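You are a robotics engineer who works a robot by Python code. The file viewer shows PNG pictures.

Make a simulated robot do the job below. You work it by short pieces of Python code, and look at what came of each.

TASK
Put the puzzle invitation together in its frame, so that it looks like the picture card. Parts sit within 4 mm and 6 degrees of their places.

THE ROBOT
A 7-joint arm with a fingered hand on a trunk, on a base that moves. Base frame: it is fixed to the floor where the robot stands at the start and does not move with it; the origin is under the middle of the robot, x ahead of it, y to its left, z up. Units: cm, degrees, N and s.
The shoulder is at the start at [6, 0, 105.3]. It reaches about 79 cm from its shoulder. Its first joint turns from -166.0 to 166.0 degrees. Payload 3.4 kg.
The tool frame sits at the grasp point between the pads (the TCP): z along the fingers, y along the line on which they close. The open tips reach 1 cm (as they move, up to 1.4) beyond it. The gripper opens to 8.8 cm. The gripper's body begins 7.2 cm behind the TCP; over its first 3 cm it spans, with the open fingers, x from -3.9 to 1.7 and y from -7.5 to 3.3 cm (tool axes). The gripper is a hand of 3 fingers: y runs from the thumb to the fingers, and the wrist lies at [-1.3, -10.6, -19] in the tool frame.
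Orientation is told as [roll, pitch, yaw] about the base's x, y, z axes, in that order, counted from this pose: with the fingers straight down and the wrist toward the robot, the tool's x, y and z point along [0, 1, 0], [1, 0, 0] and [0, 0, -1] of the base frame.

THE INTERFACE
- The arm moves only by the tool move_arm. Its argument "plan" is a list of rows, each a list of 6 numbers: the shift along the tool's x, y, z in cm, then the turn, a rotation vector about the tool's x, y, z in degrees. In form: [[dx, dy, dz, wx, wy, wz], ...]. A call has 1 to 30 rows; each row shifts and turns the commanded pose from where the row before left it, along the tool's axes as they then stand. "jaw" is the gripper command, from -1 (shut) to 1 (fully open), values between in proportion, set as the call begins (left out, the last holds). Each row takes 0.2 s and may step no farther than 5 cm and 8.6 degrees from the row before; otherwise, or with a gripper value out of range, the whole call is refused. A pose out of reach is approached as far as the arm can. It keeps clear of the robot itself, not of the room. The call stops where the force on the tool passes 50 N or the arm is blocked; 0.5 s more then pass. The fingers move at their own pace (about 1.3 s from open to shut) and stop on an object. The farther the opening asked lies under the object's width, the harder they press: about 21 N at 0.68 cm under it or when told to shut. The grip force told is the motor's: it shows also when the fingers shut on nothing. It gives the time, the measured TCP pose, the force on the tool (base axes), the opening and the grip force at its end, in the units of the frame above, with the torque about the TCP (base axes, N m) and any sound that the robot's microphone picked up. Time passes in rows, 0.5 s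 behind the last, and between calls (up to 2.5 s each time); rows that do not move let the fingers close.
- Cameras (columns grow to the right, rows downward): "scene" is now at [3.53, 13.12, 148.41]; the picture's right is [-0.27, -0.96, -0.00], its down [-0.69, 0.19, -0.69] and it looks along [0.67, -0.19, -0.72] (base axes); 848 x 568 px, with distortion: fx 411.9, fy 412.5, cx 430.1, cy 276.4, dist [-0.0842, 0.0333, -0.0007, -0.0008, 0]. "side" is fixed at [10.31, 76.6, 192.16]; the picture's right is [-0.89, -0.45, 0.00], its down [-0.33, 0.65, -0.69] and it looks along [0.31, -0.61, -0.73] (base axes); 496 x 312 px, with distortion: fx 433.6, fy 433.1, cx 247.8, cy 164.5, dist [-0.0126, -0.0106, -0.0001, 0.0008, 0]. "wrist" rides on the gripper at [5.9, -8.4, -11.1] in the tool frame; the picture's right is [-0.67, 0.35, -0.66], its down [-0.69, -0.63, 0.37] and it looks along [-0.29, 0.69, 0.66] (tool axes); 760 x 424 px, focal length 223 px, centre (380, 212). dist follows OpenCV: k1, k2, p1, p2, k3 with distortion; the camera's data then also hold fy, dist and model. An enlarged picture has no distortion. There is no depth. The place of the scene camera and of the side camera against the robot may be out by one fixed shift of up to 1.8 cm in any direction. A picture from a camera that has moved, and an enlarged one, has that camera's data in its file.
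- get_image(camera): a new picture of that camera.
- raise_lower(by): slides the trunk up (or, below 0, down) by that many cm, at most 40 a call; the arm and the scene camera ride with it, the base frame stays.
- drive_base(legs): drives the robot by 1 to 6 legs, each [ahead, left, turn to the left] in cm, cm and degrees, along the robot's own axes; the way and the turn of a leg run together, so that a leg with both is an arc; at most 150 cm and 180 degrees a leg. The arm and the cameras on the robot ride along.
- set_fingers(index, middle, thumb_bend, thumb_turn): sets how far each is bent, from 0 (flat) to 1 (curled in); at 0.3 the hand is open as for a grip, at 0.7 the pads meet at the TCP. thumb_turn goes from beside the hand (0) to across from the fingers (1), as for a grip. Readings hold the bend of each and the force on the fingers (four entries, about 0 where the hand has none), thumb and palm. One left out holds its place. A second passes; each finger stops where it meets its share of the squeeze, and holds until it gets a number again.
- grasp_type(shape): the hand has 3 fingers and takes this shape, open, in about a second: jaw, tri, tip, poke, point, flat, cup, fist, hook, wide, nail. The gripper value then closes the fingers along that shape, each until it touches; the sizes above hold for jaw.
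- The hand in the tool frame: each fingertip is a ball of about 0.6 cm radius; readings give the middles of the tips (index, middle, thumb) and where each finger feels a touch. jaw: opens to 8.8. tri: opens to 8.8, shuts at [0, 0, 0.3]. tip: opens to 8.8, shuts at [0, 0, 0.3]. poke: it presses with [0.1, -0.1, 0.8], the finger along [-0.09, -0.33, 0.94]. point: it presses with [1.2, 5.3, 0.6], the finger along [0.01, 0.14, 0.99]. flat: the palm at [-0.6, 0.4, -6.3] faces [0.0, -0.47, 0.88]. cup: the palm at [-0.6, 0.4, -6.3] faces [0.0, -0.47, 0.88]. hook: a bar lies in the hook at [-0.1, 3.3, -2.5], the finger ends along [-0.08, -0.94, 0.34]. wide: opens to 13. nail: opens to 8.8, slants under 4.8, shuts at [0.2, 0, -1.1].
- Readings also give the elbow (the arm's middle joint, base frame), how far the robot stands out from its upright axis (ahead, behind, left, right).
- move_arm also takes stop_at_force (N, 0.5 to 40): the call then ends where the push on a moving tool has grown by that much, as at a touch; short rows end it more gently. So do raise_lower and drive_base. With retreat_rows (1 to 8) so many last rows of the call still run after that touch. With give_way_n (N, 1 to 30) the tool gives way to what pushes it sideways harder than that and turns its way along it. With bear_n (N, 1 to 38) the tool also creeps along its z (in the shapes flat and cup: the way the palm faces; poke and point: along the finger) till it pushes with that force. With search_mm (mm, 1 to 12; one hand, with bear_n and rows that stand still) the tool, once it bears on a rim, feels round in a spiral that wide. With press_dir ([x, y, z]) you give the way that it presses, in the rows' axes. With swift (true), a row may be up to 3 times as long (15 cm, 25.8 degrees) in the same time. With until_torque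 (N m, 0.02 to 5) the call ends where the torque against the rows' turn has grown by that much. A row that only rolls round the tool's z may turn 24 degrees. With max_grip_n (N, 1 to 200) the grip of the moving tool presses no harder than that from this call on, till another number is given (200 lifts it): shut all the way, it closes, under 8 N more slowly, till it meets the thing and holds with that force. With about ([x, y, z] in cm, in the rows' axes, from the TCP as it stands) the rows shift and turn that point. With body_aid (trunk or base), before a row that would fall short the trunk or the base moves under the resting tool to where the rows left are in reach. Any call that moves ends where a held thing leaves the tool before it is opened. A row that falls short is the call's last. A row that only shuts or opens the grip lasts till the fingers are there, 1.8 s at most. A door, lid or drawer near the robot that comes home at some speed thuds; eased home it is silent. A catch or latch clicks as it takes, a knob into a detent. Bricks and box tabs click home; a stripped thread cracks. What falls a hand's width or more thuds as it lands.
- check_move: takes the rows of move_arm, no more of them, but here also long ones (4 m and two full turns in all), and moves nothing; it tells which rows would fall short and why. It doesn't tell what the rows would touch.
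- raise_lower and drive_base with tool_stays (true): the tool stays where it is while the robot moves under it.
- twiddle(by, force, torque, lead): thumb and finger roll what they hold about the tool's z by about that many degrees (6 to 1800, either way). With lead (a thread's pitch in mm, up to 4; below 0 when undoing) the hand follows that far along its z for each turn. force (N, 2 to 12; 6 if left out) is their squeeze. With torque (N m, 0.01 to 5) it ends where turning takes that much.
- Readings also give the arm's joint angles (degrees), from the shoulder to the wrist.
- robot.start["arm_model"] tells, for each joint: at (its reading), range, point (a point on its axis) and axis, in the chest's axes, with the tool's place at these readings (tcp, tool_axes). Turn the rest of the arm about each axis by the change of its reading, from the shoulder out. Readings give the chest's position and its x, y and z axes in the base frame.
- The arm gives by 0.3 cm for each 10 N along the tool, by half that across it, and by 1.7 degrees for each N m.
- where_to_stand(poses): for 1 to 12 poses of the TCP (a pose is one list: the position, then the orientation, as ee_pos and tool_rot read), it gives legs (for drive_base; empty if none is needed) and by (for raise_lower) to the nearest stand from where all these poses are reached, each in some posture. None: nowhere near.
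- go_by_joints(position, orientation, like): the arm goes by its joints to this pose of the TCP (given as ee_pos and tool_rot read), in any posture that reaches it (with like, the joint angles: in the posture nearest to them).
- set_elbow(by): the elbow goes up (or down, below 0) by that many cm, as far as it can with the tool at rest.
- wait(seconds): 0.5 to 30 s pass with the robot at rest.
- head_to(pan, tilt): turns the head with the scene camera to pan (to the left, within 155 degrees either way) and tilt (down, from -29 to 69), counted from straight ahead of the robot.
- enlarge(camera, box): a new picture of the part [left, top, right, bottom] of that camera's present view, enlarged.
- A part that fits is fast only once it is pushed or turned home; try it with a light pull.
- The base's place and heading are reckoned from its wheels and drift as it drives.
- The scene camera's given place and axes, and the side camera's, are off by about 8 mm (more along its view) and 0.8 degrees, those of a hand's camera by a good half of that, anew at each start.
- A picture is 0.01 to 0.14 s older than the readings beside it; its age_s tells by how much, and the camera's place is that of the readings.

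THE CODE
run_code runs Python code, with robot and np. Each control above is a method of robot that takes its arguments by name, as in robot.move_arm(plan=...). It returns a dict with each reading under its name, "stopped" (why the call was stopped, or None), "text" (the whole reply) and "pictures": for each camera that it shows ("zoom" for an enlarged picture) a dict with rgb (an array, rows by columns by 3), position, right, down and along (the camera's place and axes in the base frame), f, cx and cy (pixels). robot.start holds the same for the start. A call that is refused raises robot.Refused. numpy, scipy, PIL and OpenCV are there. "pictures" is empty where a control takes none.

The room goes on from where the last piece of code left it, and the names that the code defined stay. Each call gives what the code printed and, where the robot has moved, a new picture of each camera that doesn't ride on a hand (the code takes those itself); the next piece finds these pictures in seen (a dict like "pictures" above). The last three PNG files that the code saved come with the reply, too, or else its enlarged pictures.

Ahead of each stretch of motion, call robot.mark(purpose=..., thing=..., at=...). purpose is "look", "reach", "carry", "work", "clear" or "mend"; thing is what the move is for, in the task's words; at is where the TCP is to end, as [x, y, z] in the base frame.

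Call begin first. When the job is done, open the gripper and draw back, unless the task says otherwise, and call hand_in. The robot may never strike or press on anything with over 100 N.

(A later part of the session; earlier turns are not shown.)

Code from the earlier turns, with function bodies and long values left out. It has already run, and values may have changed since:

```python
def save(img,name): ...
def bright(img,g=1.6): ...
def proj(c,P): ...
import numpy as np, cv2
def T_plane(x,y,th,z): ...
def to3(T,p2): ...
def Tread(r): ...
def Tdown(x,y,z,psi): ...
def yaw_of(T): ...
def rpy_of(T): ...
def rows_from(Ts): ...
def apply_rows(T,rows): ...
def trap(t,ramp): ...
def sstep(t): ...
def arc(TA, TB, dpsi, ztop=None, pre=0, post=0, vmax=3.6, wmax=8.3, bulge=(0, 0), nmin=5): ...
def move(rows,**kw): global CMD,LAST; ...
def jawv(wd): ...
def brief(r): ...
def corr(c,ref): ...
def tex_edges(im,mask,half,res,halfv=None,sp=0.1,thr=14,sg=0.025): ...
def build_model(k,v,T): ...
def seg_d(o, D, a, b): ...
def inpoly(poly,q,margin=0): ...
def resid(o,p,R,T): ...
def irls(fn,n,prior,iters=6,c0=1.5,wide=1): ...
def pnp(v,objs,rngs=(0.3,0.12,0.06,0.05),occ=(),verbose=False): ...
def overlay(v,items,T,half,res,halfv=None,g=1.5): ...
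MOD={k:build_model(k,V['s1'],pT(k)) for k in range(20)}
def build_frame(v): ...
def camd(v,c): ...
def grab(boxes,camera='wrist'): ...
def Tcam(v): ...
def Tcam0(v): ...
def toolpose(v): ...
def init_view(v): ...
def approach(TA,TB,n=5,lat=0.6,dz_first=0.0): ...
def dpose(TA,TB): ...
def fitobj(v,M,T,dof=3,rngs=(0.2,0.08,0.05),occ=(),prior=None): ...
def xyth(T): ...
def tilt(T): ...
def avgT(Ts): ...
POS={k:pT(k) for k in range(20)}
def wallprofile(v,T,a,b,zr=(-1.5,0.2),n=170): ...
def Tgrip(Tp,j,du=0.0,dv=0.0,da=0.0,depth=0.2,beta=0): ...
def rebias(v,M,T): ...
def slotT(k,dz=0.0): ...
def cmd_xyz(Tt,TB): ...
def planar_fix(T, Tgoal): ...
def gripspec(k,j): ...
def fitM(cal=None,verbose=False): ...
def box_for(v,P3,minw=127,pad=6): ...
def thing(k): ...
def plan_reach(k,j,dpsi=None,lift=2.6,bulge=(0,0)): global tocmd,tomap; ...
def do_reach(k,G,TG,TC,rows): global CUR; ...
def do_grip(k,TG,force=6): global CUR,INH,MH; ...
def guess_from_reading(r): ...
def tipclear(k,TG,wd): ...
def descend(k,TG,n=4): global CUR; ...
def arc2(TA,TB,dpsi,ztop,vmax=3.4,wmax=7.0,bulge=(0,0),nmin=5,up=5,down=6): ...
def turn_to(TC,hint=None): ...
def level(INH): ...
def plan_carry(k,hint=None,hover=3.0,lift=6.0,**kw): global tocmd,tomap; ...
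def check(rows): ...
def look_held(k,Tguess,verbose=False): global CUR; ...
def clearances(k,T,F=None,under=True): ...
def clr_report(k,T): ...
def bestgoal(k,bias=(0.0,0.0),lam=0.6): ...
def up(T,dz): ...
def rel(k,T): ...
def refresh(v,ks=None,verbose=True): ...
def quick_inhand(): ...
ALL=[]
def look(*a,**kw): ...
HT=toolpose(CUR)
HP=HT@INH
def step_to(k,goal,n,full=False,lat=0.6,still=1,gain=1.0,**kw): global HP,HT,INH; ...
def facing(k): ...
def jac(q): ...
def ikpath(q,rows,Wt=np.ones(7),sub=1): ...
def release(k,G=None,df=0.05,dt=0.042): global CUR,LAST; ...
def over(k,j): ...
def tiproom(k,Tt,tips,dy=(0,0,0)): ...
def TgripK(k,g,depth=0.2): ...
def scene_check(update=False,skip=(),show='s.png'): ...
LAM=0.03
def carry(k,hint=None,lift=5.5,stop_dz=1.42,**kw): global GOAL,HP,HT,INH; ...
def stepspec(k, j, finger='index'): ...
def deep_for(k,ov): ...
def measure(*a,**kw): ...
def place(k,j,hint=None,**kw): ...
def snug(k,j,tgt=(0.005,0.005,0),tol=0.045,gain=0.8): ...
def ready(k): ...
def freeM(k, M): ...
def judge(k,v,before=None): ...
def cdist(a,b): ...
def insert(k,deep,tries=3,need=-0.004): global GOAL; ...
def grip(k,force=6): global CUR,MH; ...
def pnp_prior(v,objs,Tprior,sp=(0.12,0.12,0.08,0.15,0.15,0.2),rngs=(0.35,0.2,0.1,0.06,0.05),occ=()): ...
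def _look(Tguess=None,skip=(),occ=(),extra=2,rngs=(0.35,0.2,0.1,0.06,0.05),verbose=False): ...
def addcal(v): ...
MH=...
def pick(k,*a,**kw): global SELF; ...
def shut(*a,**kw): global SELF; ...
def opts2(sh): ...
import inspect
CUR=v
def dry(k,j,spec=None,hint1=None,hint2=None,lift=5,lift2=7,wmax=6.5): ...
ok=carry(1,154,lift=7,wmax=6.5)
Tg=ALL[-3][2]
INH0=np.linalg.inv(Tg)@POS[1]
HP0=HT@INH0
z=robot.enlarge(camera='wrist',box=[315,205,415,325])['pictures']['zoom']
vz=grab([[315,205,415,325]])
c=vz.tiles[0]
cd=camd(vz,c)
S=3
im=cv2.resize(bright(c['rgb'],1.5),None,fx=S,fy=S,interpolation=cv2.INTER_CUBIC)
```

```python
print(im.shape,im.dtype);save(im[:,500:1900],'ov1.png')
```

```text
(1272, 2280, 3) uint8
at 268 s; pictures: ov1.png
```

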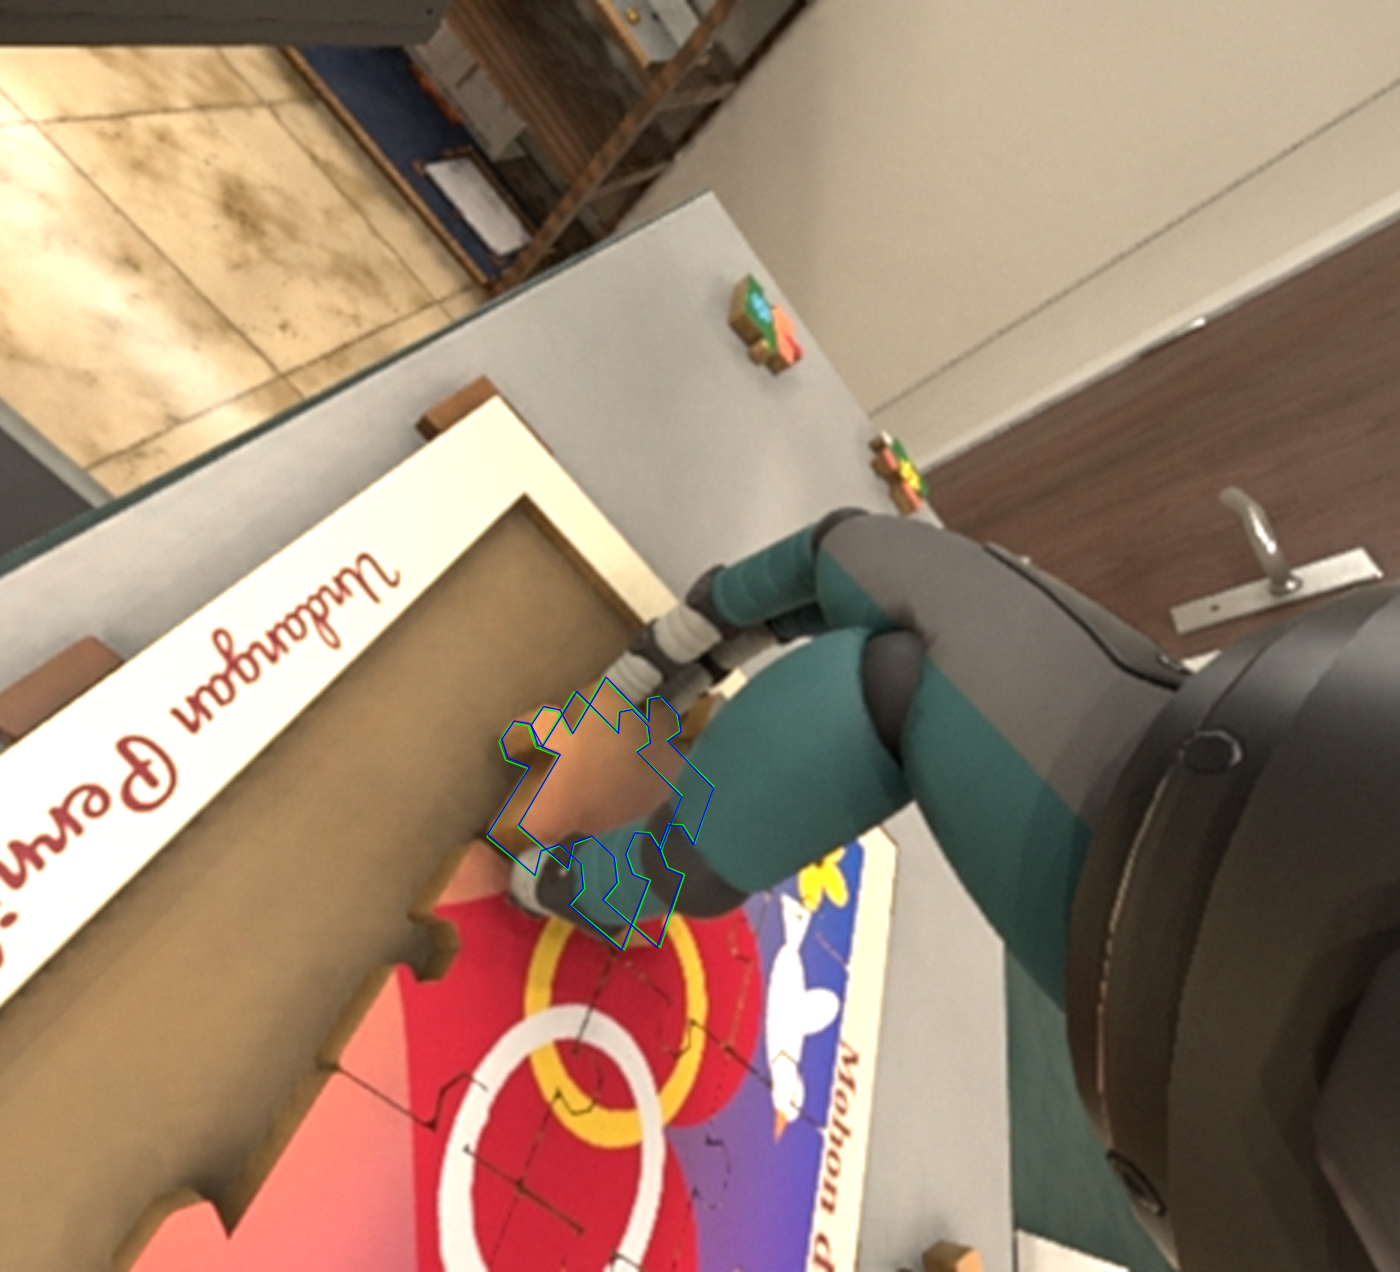

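```python
def ovl(vz,c,items,S=2,g=1.5):
    cd=camd(vz,c);im=cv2.resize(bright(c['rgb'],g),None,fx=S,fy=S,interpolation=cv2.INTER_CUBIC)
    for T,poly,col in items:
        q=proj(cd,to3(T,poly));cv2.polylines(im,[np.round(((q+0.5)*S-0.5)*16).astype(np.int32)],True,col,1,cv2.LINE_AA,4)
    return im
im=ovl(vz,vz.tiles[1],[(up(T,dz),MOD[1]['poly'],col) for T,col in ((HP0,(0,255,0)),(HP,(0,0,255))) for dz in (0,-1.2)],S=3)
save(im[:,600:1800],'ov2.png')
```

```text
at 268 s; pictures: ov2.png
```

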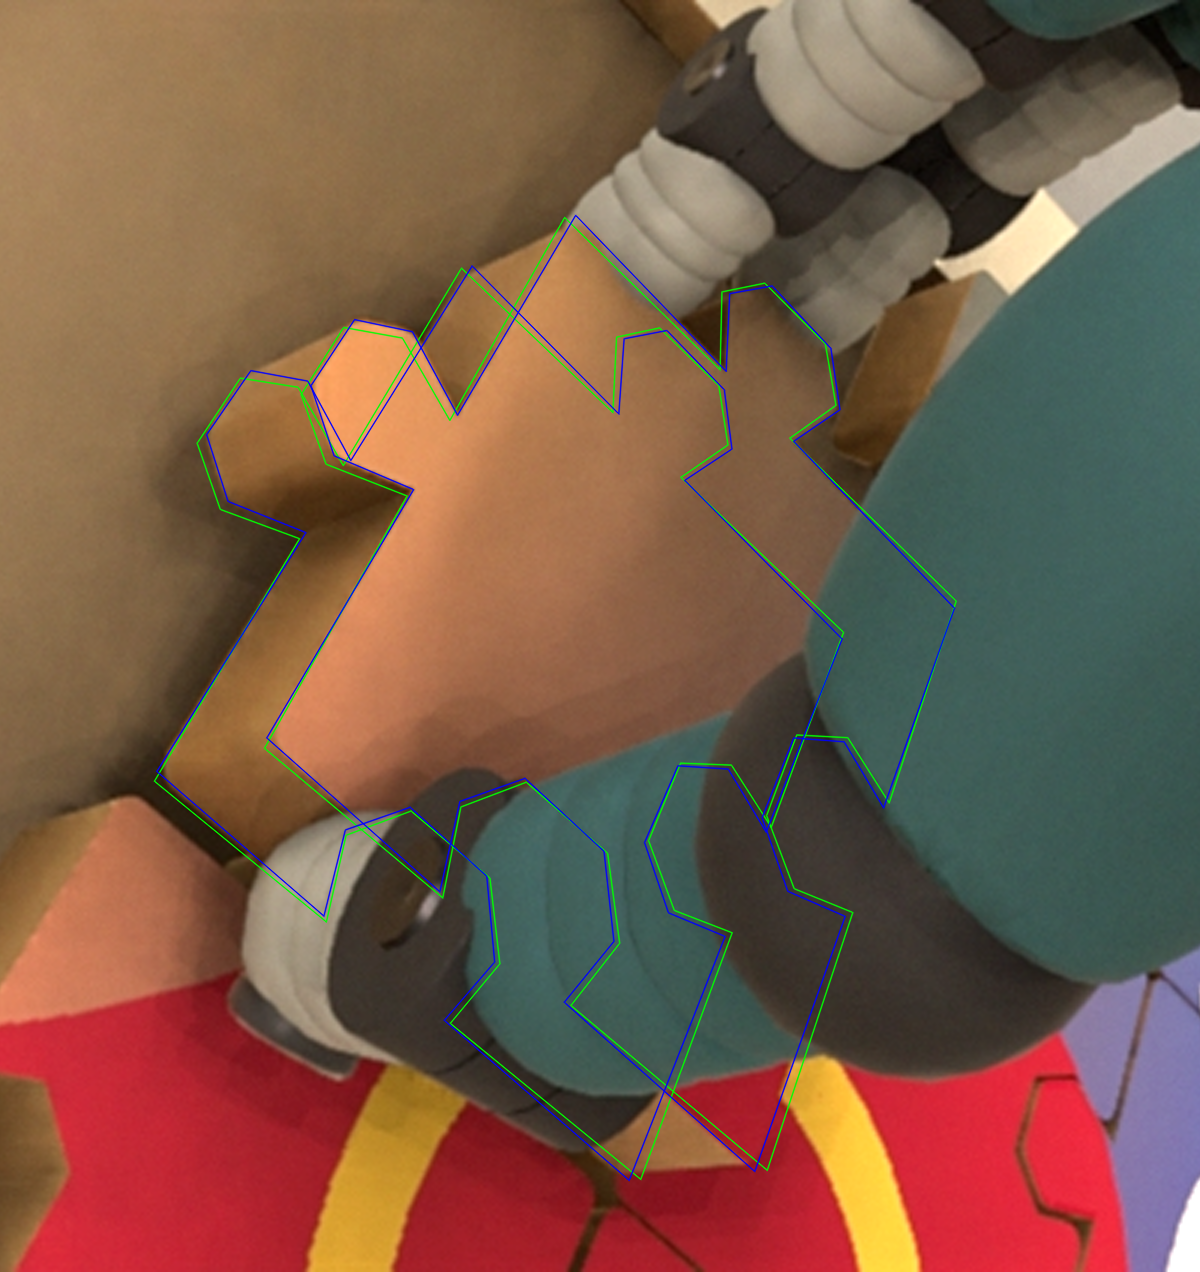

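```python
d=deep_for(1,over(1,1));print(over(1,1),d);ok=insert(1,d);refresh(CUR);print(ok,rel(1,HP),clr_report(1,HP))
save(bright(CUR.tiles[1]['rgb'],1.2),'b.png')
```

```text
-p 0.8472959464631384
STOPPED stopped in row 4: the force on the tool changed by as much as was asked; the commanded pose now lies on the row's line, as far along as the tool got
cmd [-0.016 -0.003 -0.566  0.     0.     0.   ] exec err [-0.027  0.062 -0.031 -0.097 -0.037  0.006] slip [ 0.007 -0.021 -0.006  0.028  0.204  0.049]
   piece vs slot [-0.003  0.071  0.811 -0.538  0.263 -0.099] clr {'U': -0.004, 'R': 0.032} F [0.9, -1.5, 1.5] [2.8, 1.5, 5.8] 0.11 84
False [-0.003  0.071  0.811 -0.538  0.263 -0.099] {'U': -0.004, 'R': 0.032}
at 270 s; pictures: scene, side, b.png
```

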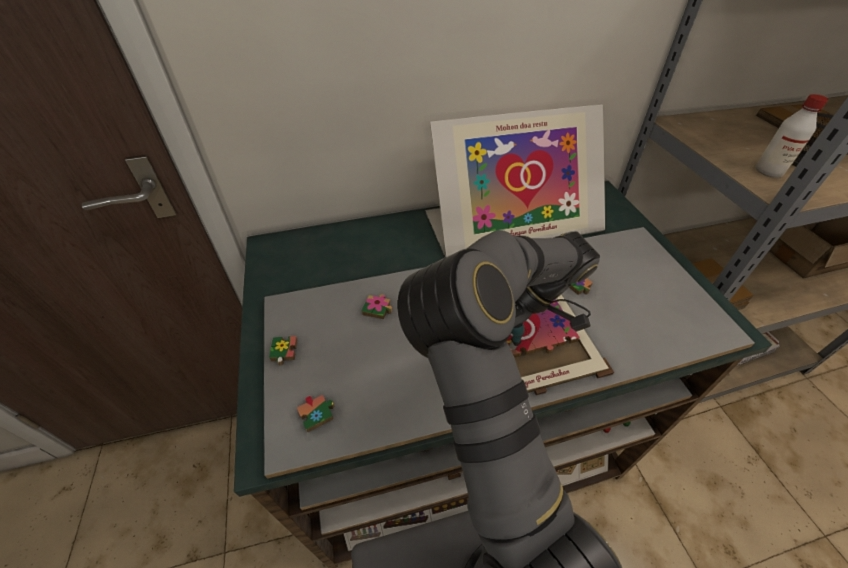

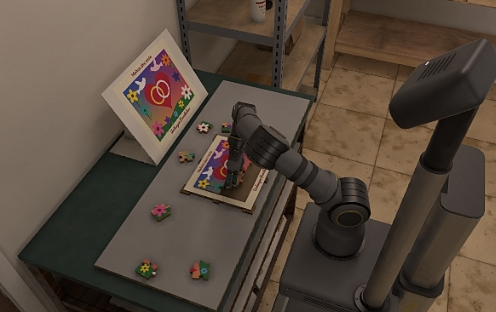

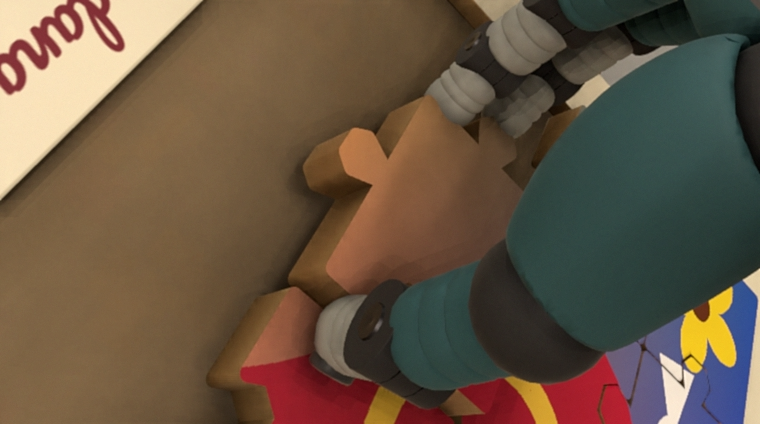

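```python
r=step_to(1,slotT(1,0.87)@T_plane(0.01,0.01,-0.1,0),1,lat=1,gain=0.7);refresh(CUR);print(ready(1))
```

```text
cmd [ 0.016 -0.034  0.059 -0.    -0.     0.   ] exec err [-0.042 -0.011 -0.019  0.041  0.021  0.006] slip [-0.     0.004 -0.001  0.053  0.062  0.041]
   piece vs slot [-0.033  0.034  0.849 -0.436  0.336 -0.051] clr {'U': 0.019, 'R': 0.015} F [-0.2, -0.5, 0.1] [3.0, 1.7, 4.7] 0.09 84
ready True [-0.033  0.034  0.849 -0.436  0.336 -0.051] {'U': 0.019, 'R': 0.015}
True
at 270 s; pictures: scene, side, 980_zoom.png, 981_zoom.png, 982_zoom.png
```

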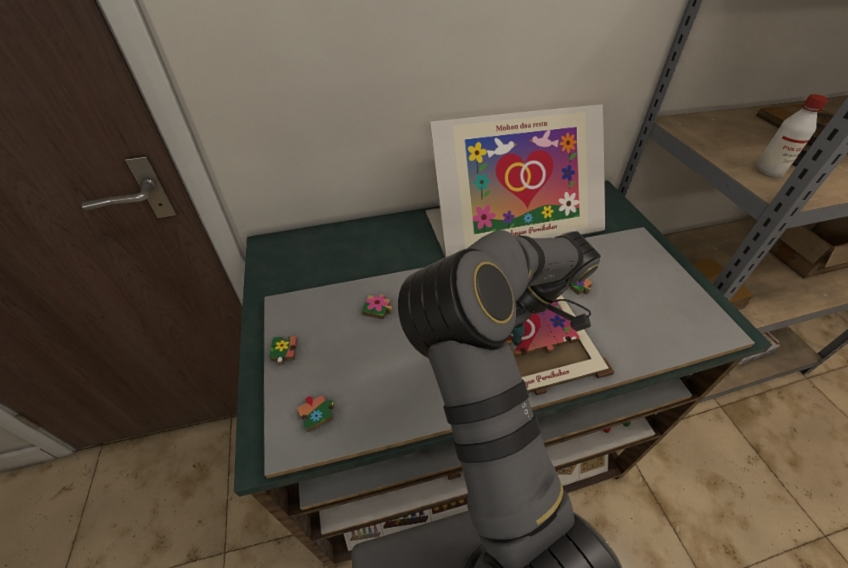

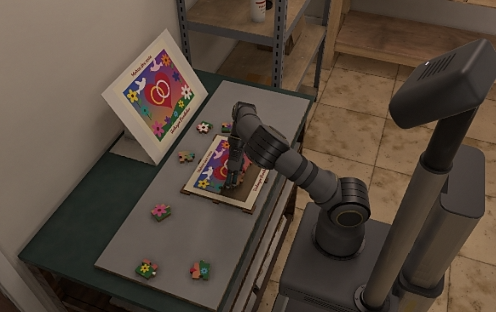

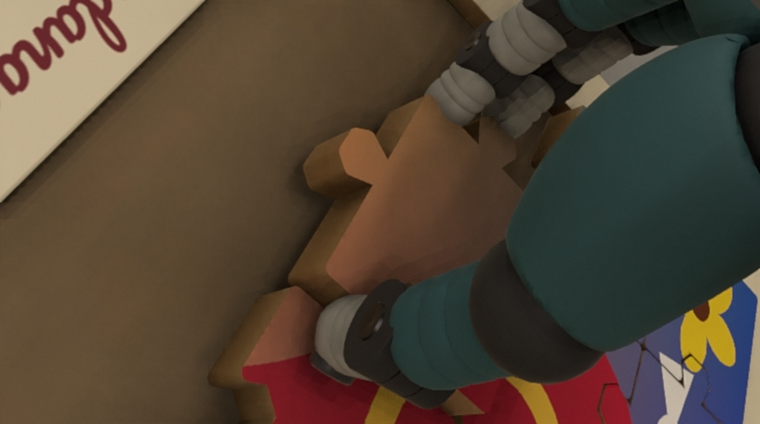

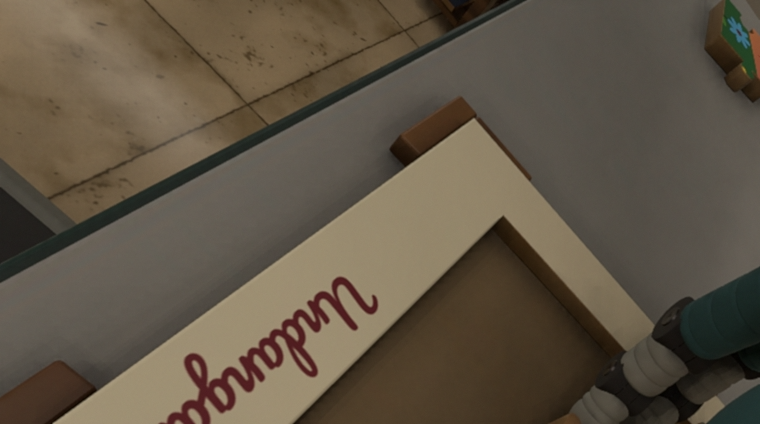

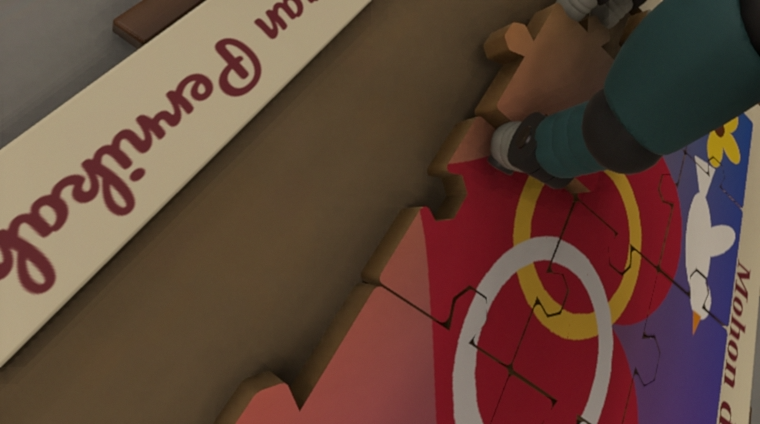

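```python
ok=release(1);print(ok)
save(bright(CUR.tiles[1]['rgb'],1.2),'b.png')
REM=[9,2,14,7,0,11]
if ok:
    g=bestgoal(9,lam=LAM);print(rel(9,g)[[0,1,5]],clr_report(9,g),gripspec(9,1))
    rows,rows2,a,b=dry(9,1,None,-146,146,lift=7)
```

```text
released 1 from [-0.033  0.034  0.849 -0.436  0.336 -0.051] to [-0.     0.03  -0.039  0.3    0.119  0.729] 104 0.15 fingers [0.0, 0.1, 0.2, 0.0, 0.1, 0.1] 5.0
   update 16 [ 0.006 -0.001 -0.202] -> [-0.006  0.011 -0.268] 190 0.41
   update 13 [-0.004  0.013  0.167] -> [-0.012 -0.003  0.572] 381 0.4
   update 18 [0.051 0.    0.134] -> [0.067 0.003 0.29 ] 189 0.5
SEATED [-0.013  0.005  0.626] 0.13 {'U': 0.019, 'R': -0.0}
True
[-0.021  0.01  -0.176] {'U': 0.023, 'L': 0.031, 'R': 0.023} {'j': 1, 'du': np.float64(0.1), 'dv': np.float64(1.1485733284770339), 'da': np.float64(0.0), 'wd': np.float64(4.545723064025751), 'typ': 'FS'}
dry 9 1 turns -147 146 rows 28 28
every row is in reach
every row is in reach
at 271 s; pictures: scene, side, b.png
```

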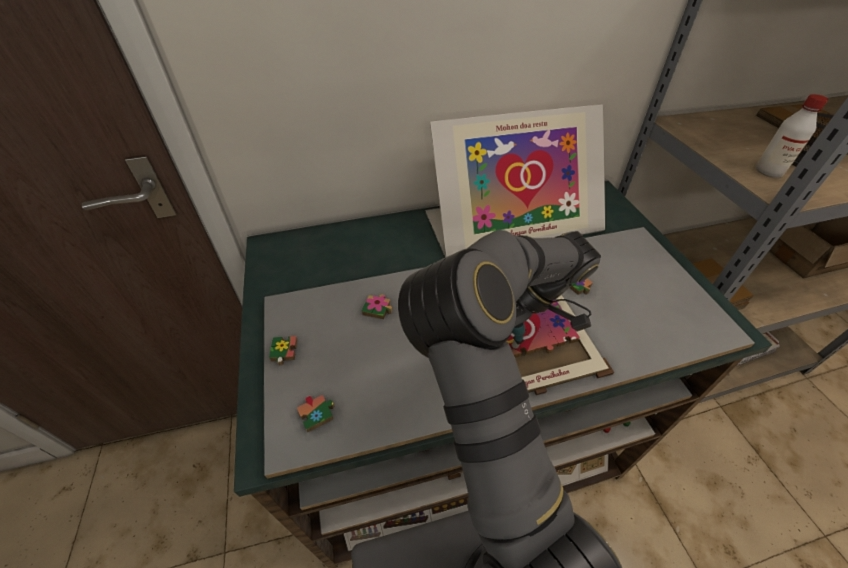

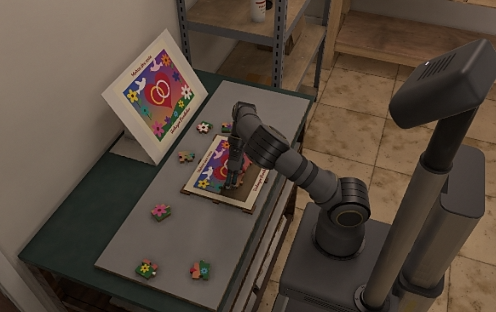

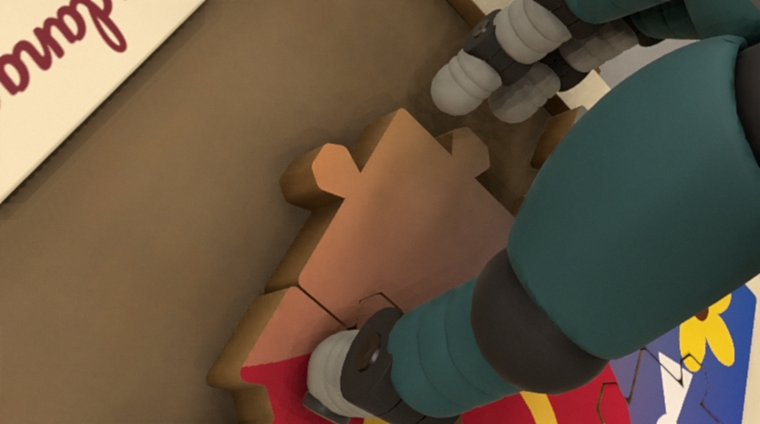

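```python
ok=pick(9,1,hint=-146,lift=7,wmax=6.5);print(ok)
save(bright(CUR.tiles[1]['rgb'],1.2),'b.png');save(bright(CUR.tiles[0]['rgb'],1.2),'a.png')
```

```text
pick 9 FS rows 28 turn -147 tip room [(7.97, 'f'), (6.78, 'f'), (3.45, 'f')]
every row is in reach
[149.5, -77.2, 100.2, 71.9, 60.9, 48.4, 22.1] [41.45, 15.19, 110.61] [-0.2, -0.3, -0.5] [-52.7, 6.3]
hover err [ 0.136  0.027 -0.092 -0.186  0.155 -0.064]
piece [-0.006 -0.003  0.066] 256 0.57
grip pose err [-0.064  0.051 -0.111 -0.343  0.564 -0.086] [0.0, 0.1, 0.1, 0.0, 0.0, 0.0] 5.85
trimmed, err [ 0.018  0.018 -0.053 -0.317  0.452 -0.084]
shut 4.19 [3.3, 1.9, 0.1, 0.0, 5.3, 0.0] jaw [0.51, 0.51, 0.51, 1.0]
held 3.94 [3.4, 2.2, 0.1, 0.0, 5.5, 0.0] touch [[0.52, 2.3, 0.26], [-0.93, 2.34, 0.31], [0.02, -2.39, 0.23]] [0.51, 0.51, 0.51, 1.0] [[0.48, 2.65, 0.3], [-0.9, 2.6, 0.31], [0.06, -2.75, 0.22]]
grip moved piece (tool axes) [ 0.016  0.102 -0.022] [-0.392 -0.496 -1.784] 174 0.14 tcp over top 0.096
True
at 282 s; pictures: scene, side, b.png, a.png
```

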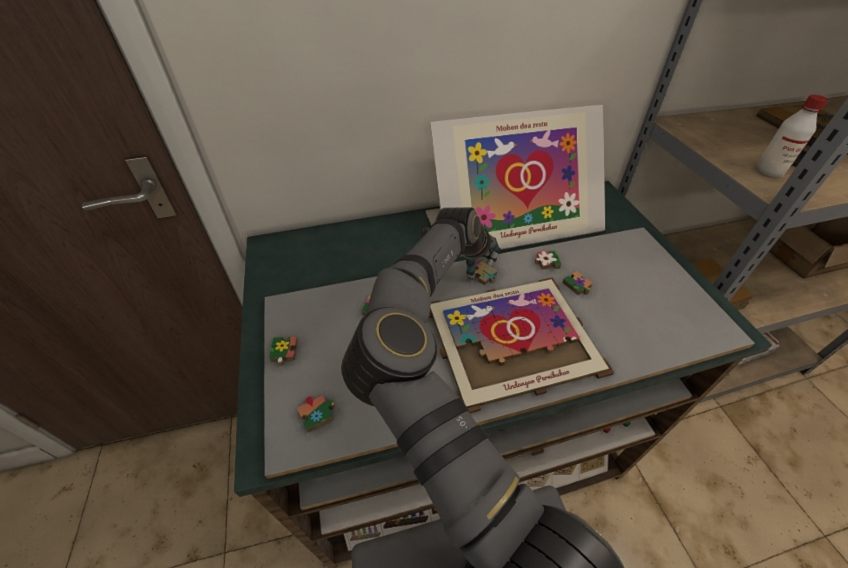

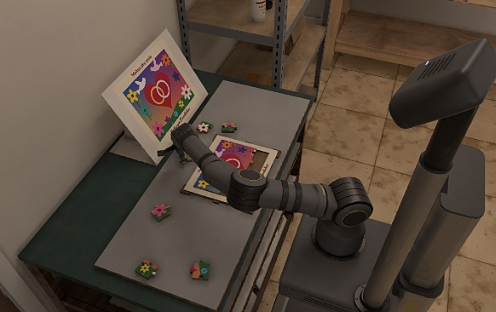

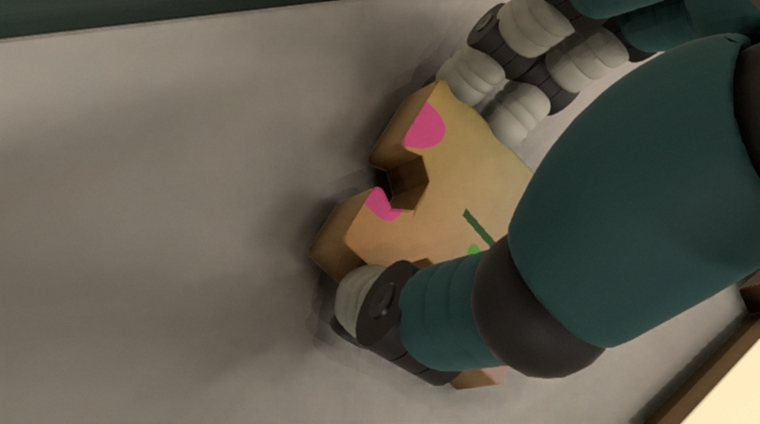

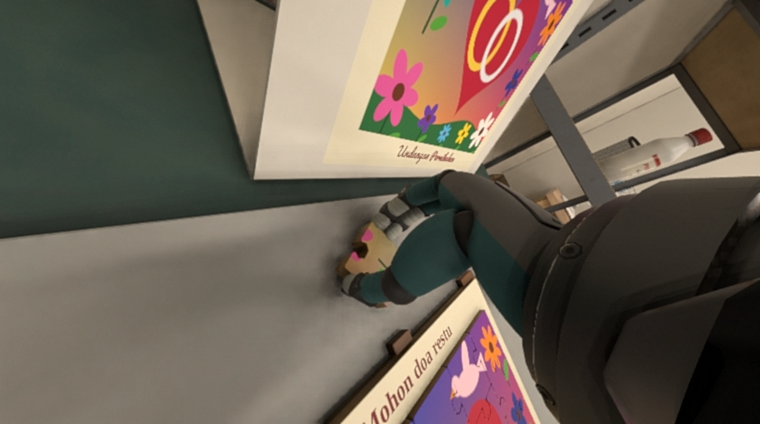

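```python
vs=scene_check(update=False,skip=(9,2),show='s2.png')
```

```text
10 (0, 0) had [0.025 0.041 0.015] scene [0.026 0.039 0.014] 418 0.32
17 (0, 1) had [ 0.045  0.029 -0.142] scene [ 0.047  0.028 -0.132] 454 0.21
15 (0, 2) had [ 0.021 -0.022 -0.218] scene [ 0.03  -0.013 -0.295] 328 0.7
19 (0, 3) had [0.01  0.014 0.223] scene [0.023 0.024 0.03 ] 421 0.43
3 (0, 4) had [0.007 0.006 0.062] scene [0.021 0.006 0.058] 476 0.14
5 (1, 0) had [0.026 0.01  0.338] scene [0.027 0.009 0.398] 487 0.42
16 (1, 1) had [-0.006  0.011 -0.268] scene [ 0.003  0.002 -0.11 ] 399 0.3
8 (1, 2) had [ 0.034 -0.016 -0.778] scene [ 0.032 -0.009 -0.492] 506 0.2
6 (1, 3) had [ 0.02  -0.034 -0.181] scene [ 0.035 -0.027 -0.239] 388 0.51
12 (1, 4) had [ 0.053  0.    -0.072] scene [ 0.07   0.    -0.071] 401 0.34
13 (2, 2) had [-0.012 -0.003  0.572] scene [-0.007 -0.003  0.604] 476 0.25
18 (2, 3) had [0.067 0.003 0.29 ] scene [0.069 0.011 0.221] 351 0.21
4 (2, 4) had [0.075 0.001 0.446] scene [0.082 0.    0.496] 430 0.26
1 (2, 1) had [-0.013  0.005  0.626] scene [-0.014  0.008  0.592] 315 0.18
at 282 s; pictures: s2.png
```

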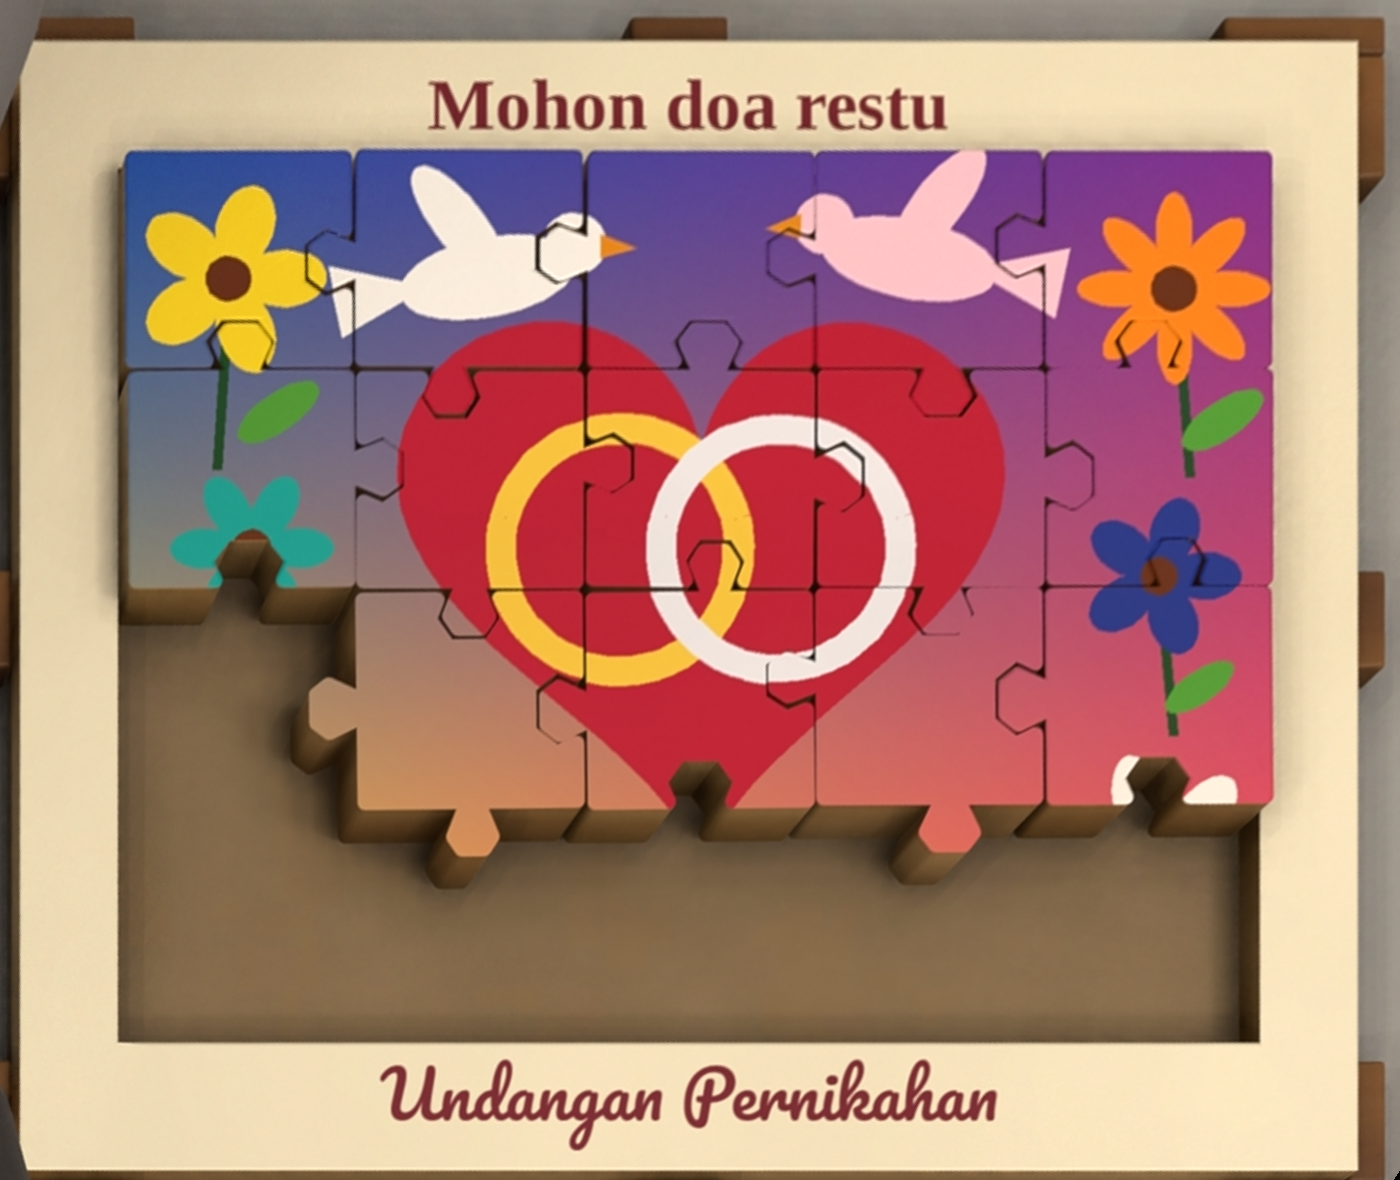

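```python
vs=scene_check(update=True,skip=(9,2),show='s2.png')
ok=carry(9,146,lift=7,wmax=6.5);print(ok,rel(9,HP),clr_report(9,HP))
im=ovl(CUR,CUR.tiles[1],[(up(HP,dz),MOD[9]['poly'],(0,0,255)) for dz in (0,-1.2)]+[(POS[j],MOD[j]['poly'],(0,255,0)) for j in (1,5)],S=2);save(im,'ov.png')
```

```text
10 (0, 0) had [0.025 0.041 0.015] scene [0.026 0.039 0.014] 418 0.32
17 (0, 1) had [ 0.045  0.029 -0.142] scene [ 0.047  0.028 -0.132] 454 0.21
15 (0, 2) had [ 0.021 -0.022 -0.218] scene [ 0.03  -0.013 -0.29 ] 328 0.7
19 (0, 3) had [0.01  0.014 0.223] scene [0.023 0.024 0.026] 422 0.44
3 (0, 4) had [0.007 0.006 0.062] scene [0.021 0.006 0.06 ] 477 0.14
5 (1, 0) had [0.026 0.01  0.338] scene [0.027 0.009 0.396] 487 0.42
16 (1, 1) had [-0.006  0.011 -0.268] scene [ 0.003  0.002 -0.11 ] 399 0.3
8 (1, 2) had [ 0.034 -0.016 -0.778] scene [ 0.032 -0.009 -0.493] 506 0.21
6 (1, 3) had [ 0.02  -0.034 -0.181] scene [ 0.035 -0.027 -0.233] 387 0.52
12 (1, 4) had [ 0.053  0.    -0.072] scene [ 0.071  0.    -0.077] 401 0.34
13 (2, 2) had [-0.012 -0.003  0.572] scene [-0.007 -0.003  0.603] 476 0.25
18 (2, 3) had [0.067 0.003 0.29 ] scene [0.069 0.011 0.219] 351 0.21
4 (2, 4) had [0.075 0.001 0.446] scene [0.082 0.    0.5  ] 429 0.23
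1 (2, 1) had [-0.013  0.005  0.626] scene [-0.015  0.008  0.59 ] 315 0.18
carry rows 28 turn 148
every row is in reach
[156.7, -44.2, 118.7, 104.7, 64.2, 91.9, -153.2] [37.31, 9.52, 122.95] [3.4, 2.0, 0.0, 0.0, 5.5, 0.0] [-52.7, 6.3]
hover err [-0.031  0.111 -0.051 -0.307 -0.038  0.071] slip [ 0.012  0.004 -0.044  0.246  0.557 -0.519] 124 0.39
goal [-0.018  0.011 -0.207] {'U': 0.022, 'L': 0.029, 'R': 0.021}
cmd [-0.021 -0.04  -1.512 -0.094 -0.539  0.276] exec err [ 0.004 -0.07   0.02  -0.015  0.05  -0.267] slip [-0.01  -0.015  0.019 -0.163  0.155  0.118]
   piece vs slot [-0.045 -0.005  1.442 -0.312  0.219 -0.321] clr {'U': -0.01, 'L': 0.047, 'R': -0.006} F [-0.4, -0.5, -0.1] [3.5, 2.1, 5.5] 0.32 124
True [-0.045 -0.005  1.442 -0.312  0.219 -0.321] {'U': -0.01, 'L': 0.047, 'R': -0.006}
at 289 s; pictures: scene, side, s2.png, ov.png
```

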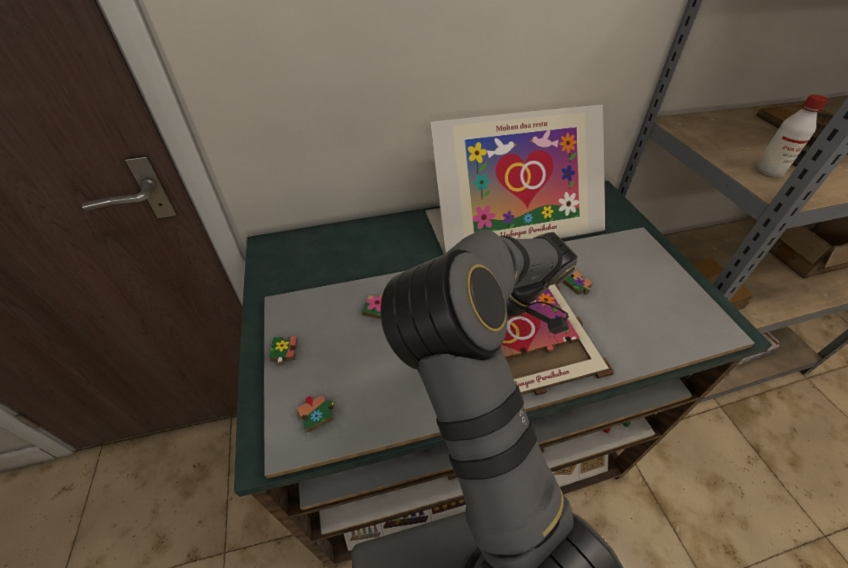

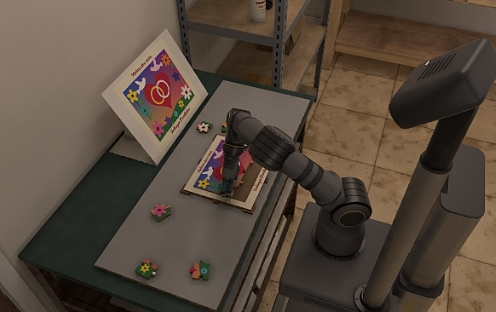

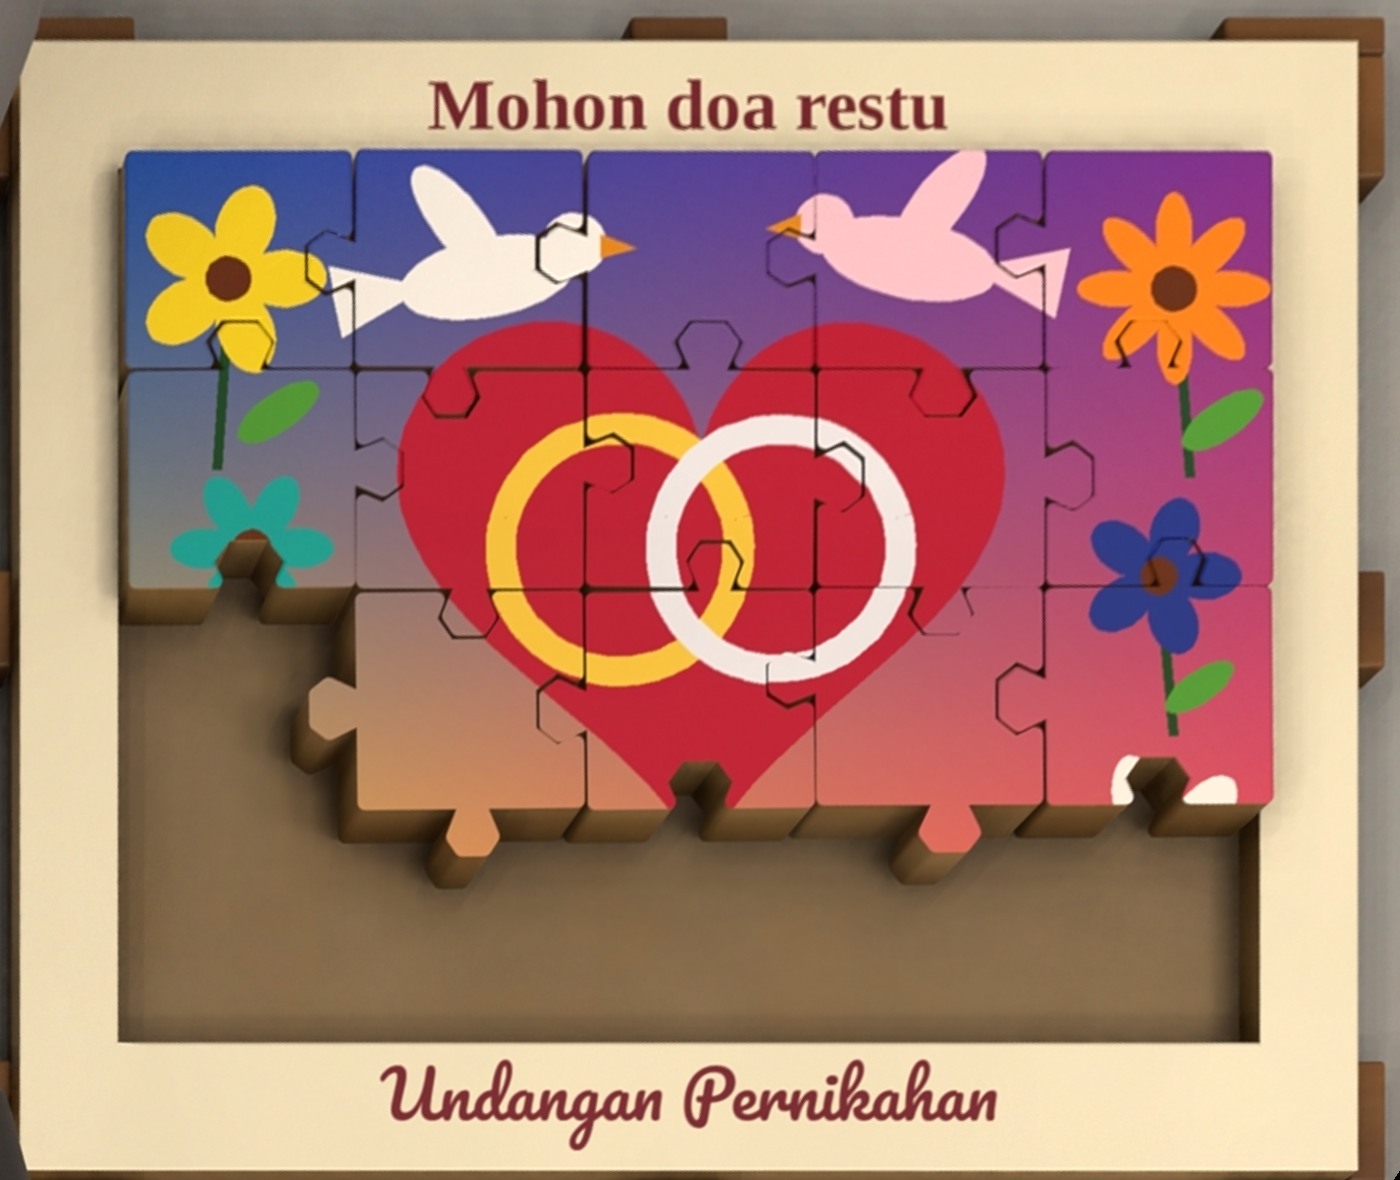

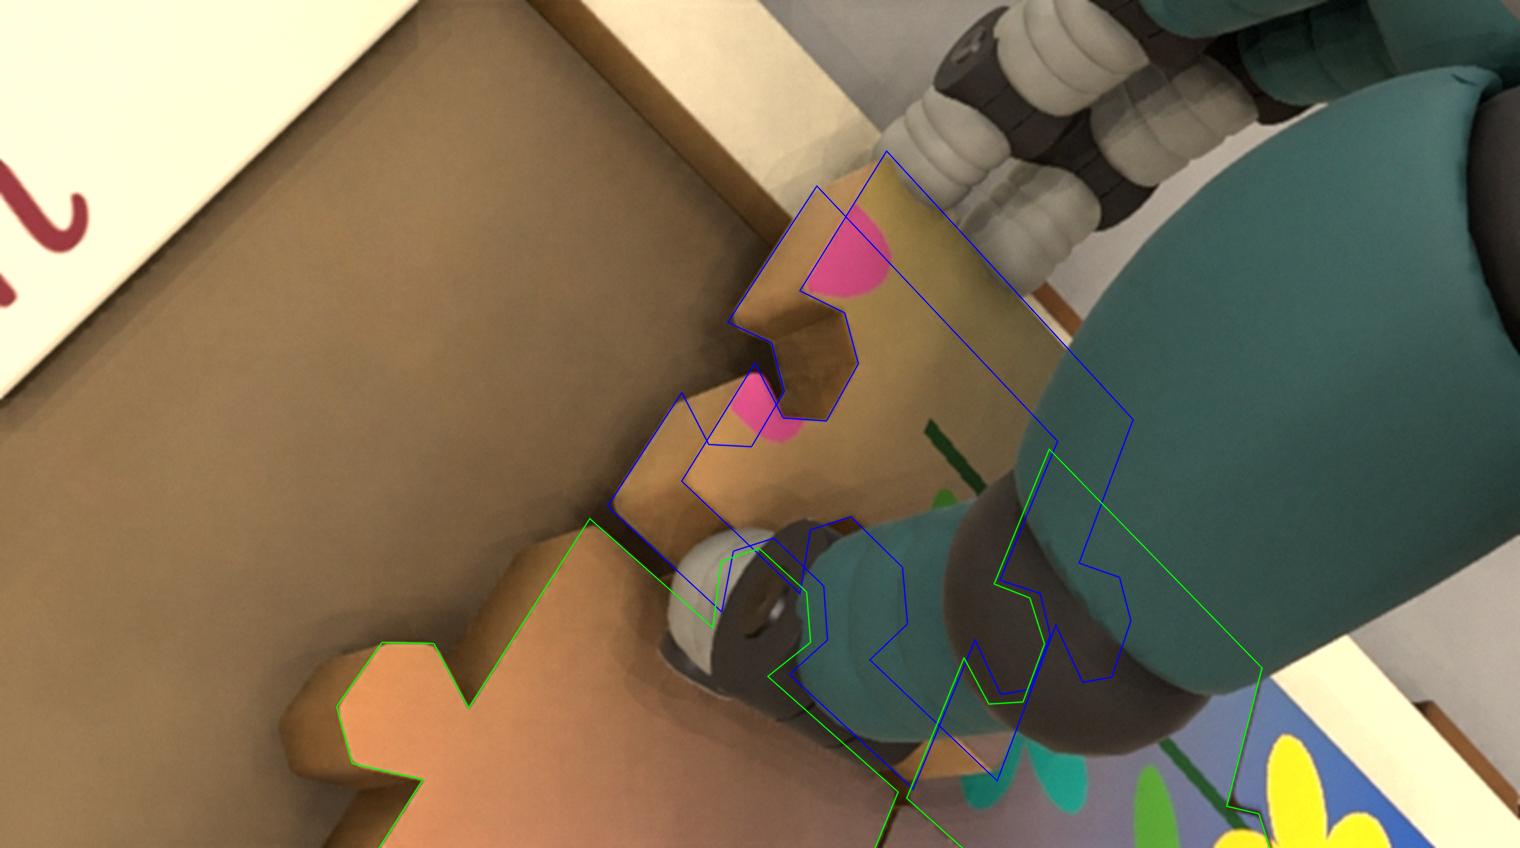

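```python
d=deep_for(9,over(9,1))+0.03;print(over(9,1),d);ok=insert(9,d,need=-0.004);refresh(CUR);print(ok,rel(9,HP),clr_report(9,HP));print(ready(9))
save(bright(CUR.tiles[1]['rgb'],1.2),'b.png')
```

```text
rp 0.9031290826750251
cmd [ 0.02   0.018 -0.12   0.     0.     0.   ] exec err [ 0.069  0.016  0.01  -0.038  0.002 -0.017] slip [-0.001  0.001 -0.001 -0.02   0.018  0.028]
   piece vs slot [ 0.047  0.019  1.332 -0.367  0.245 -0.31 ] clr {'U': 0.005, 'L': 0.024, 'R': -0.03} F [0.4, 0.4, 0.2] [3.3, 2.1, 5.4] 0.35 123
cmd [-0.042 -0.005 -0.022  0.     0.     0.   ] exec err [ 0.051 -0.001 -0.016 -0.003 -0.017 -0.009] slip [-0.006 -0.014  0.016 -0.126 -0.061 -0.042]
   piece vs slot [ 0.049 -0.001  1.311 -0.502  0.18  -0.361] clr {'U': -0.001, 'L': 0.045, 'R': -0.026} F [0.1, 0.6, 0.1] [3.4, 2.0, 5.5] 0.38 125
cmd [-0.045  0.011 -0.001  0.     0.     0.   ] exec err [-0.059  0.036  0.058  0.007 -0.011 -0.024] slip [ 0.012  0.024 -0.027  0.191 -0.022  0.007]
   piece vs slot [-0.036  0.078  1.342 -0.309  0.128 -0.378] clr {'U': -0.036, 'L': -0.038, 'R': 0.012} F [0.3, 0.1, 0.2] [3.5, 2.2, 5.5] 0.34 125
not lined up
False [-0.036  0.078  1.342 -0.309  0.128 -0.378] {'U': -0.036, 'L': -0.038, 'R': 0.012}
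ready False [-0.036  0.078  1.342 -0.309  0.128 -0.378] {'U': -0.036, 'L': -0.038, 'R': 0.012}
False
at 291 s; pictures: scene, side, b.png
```

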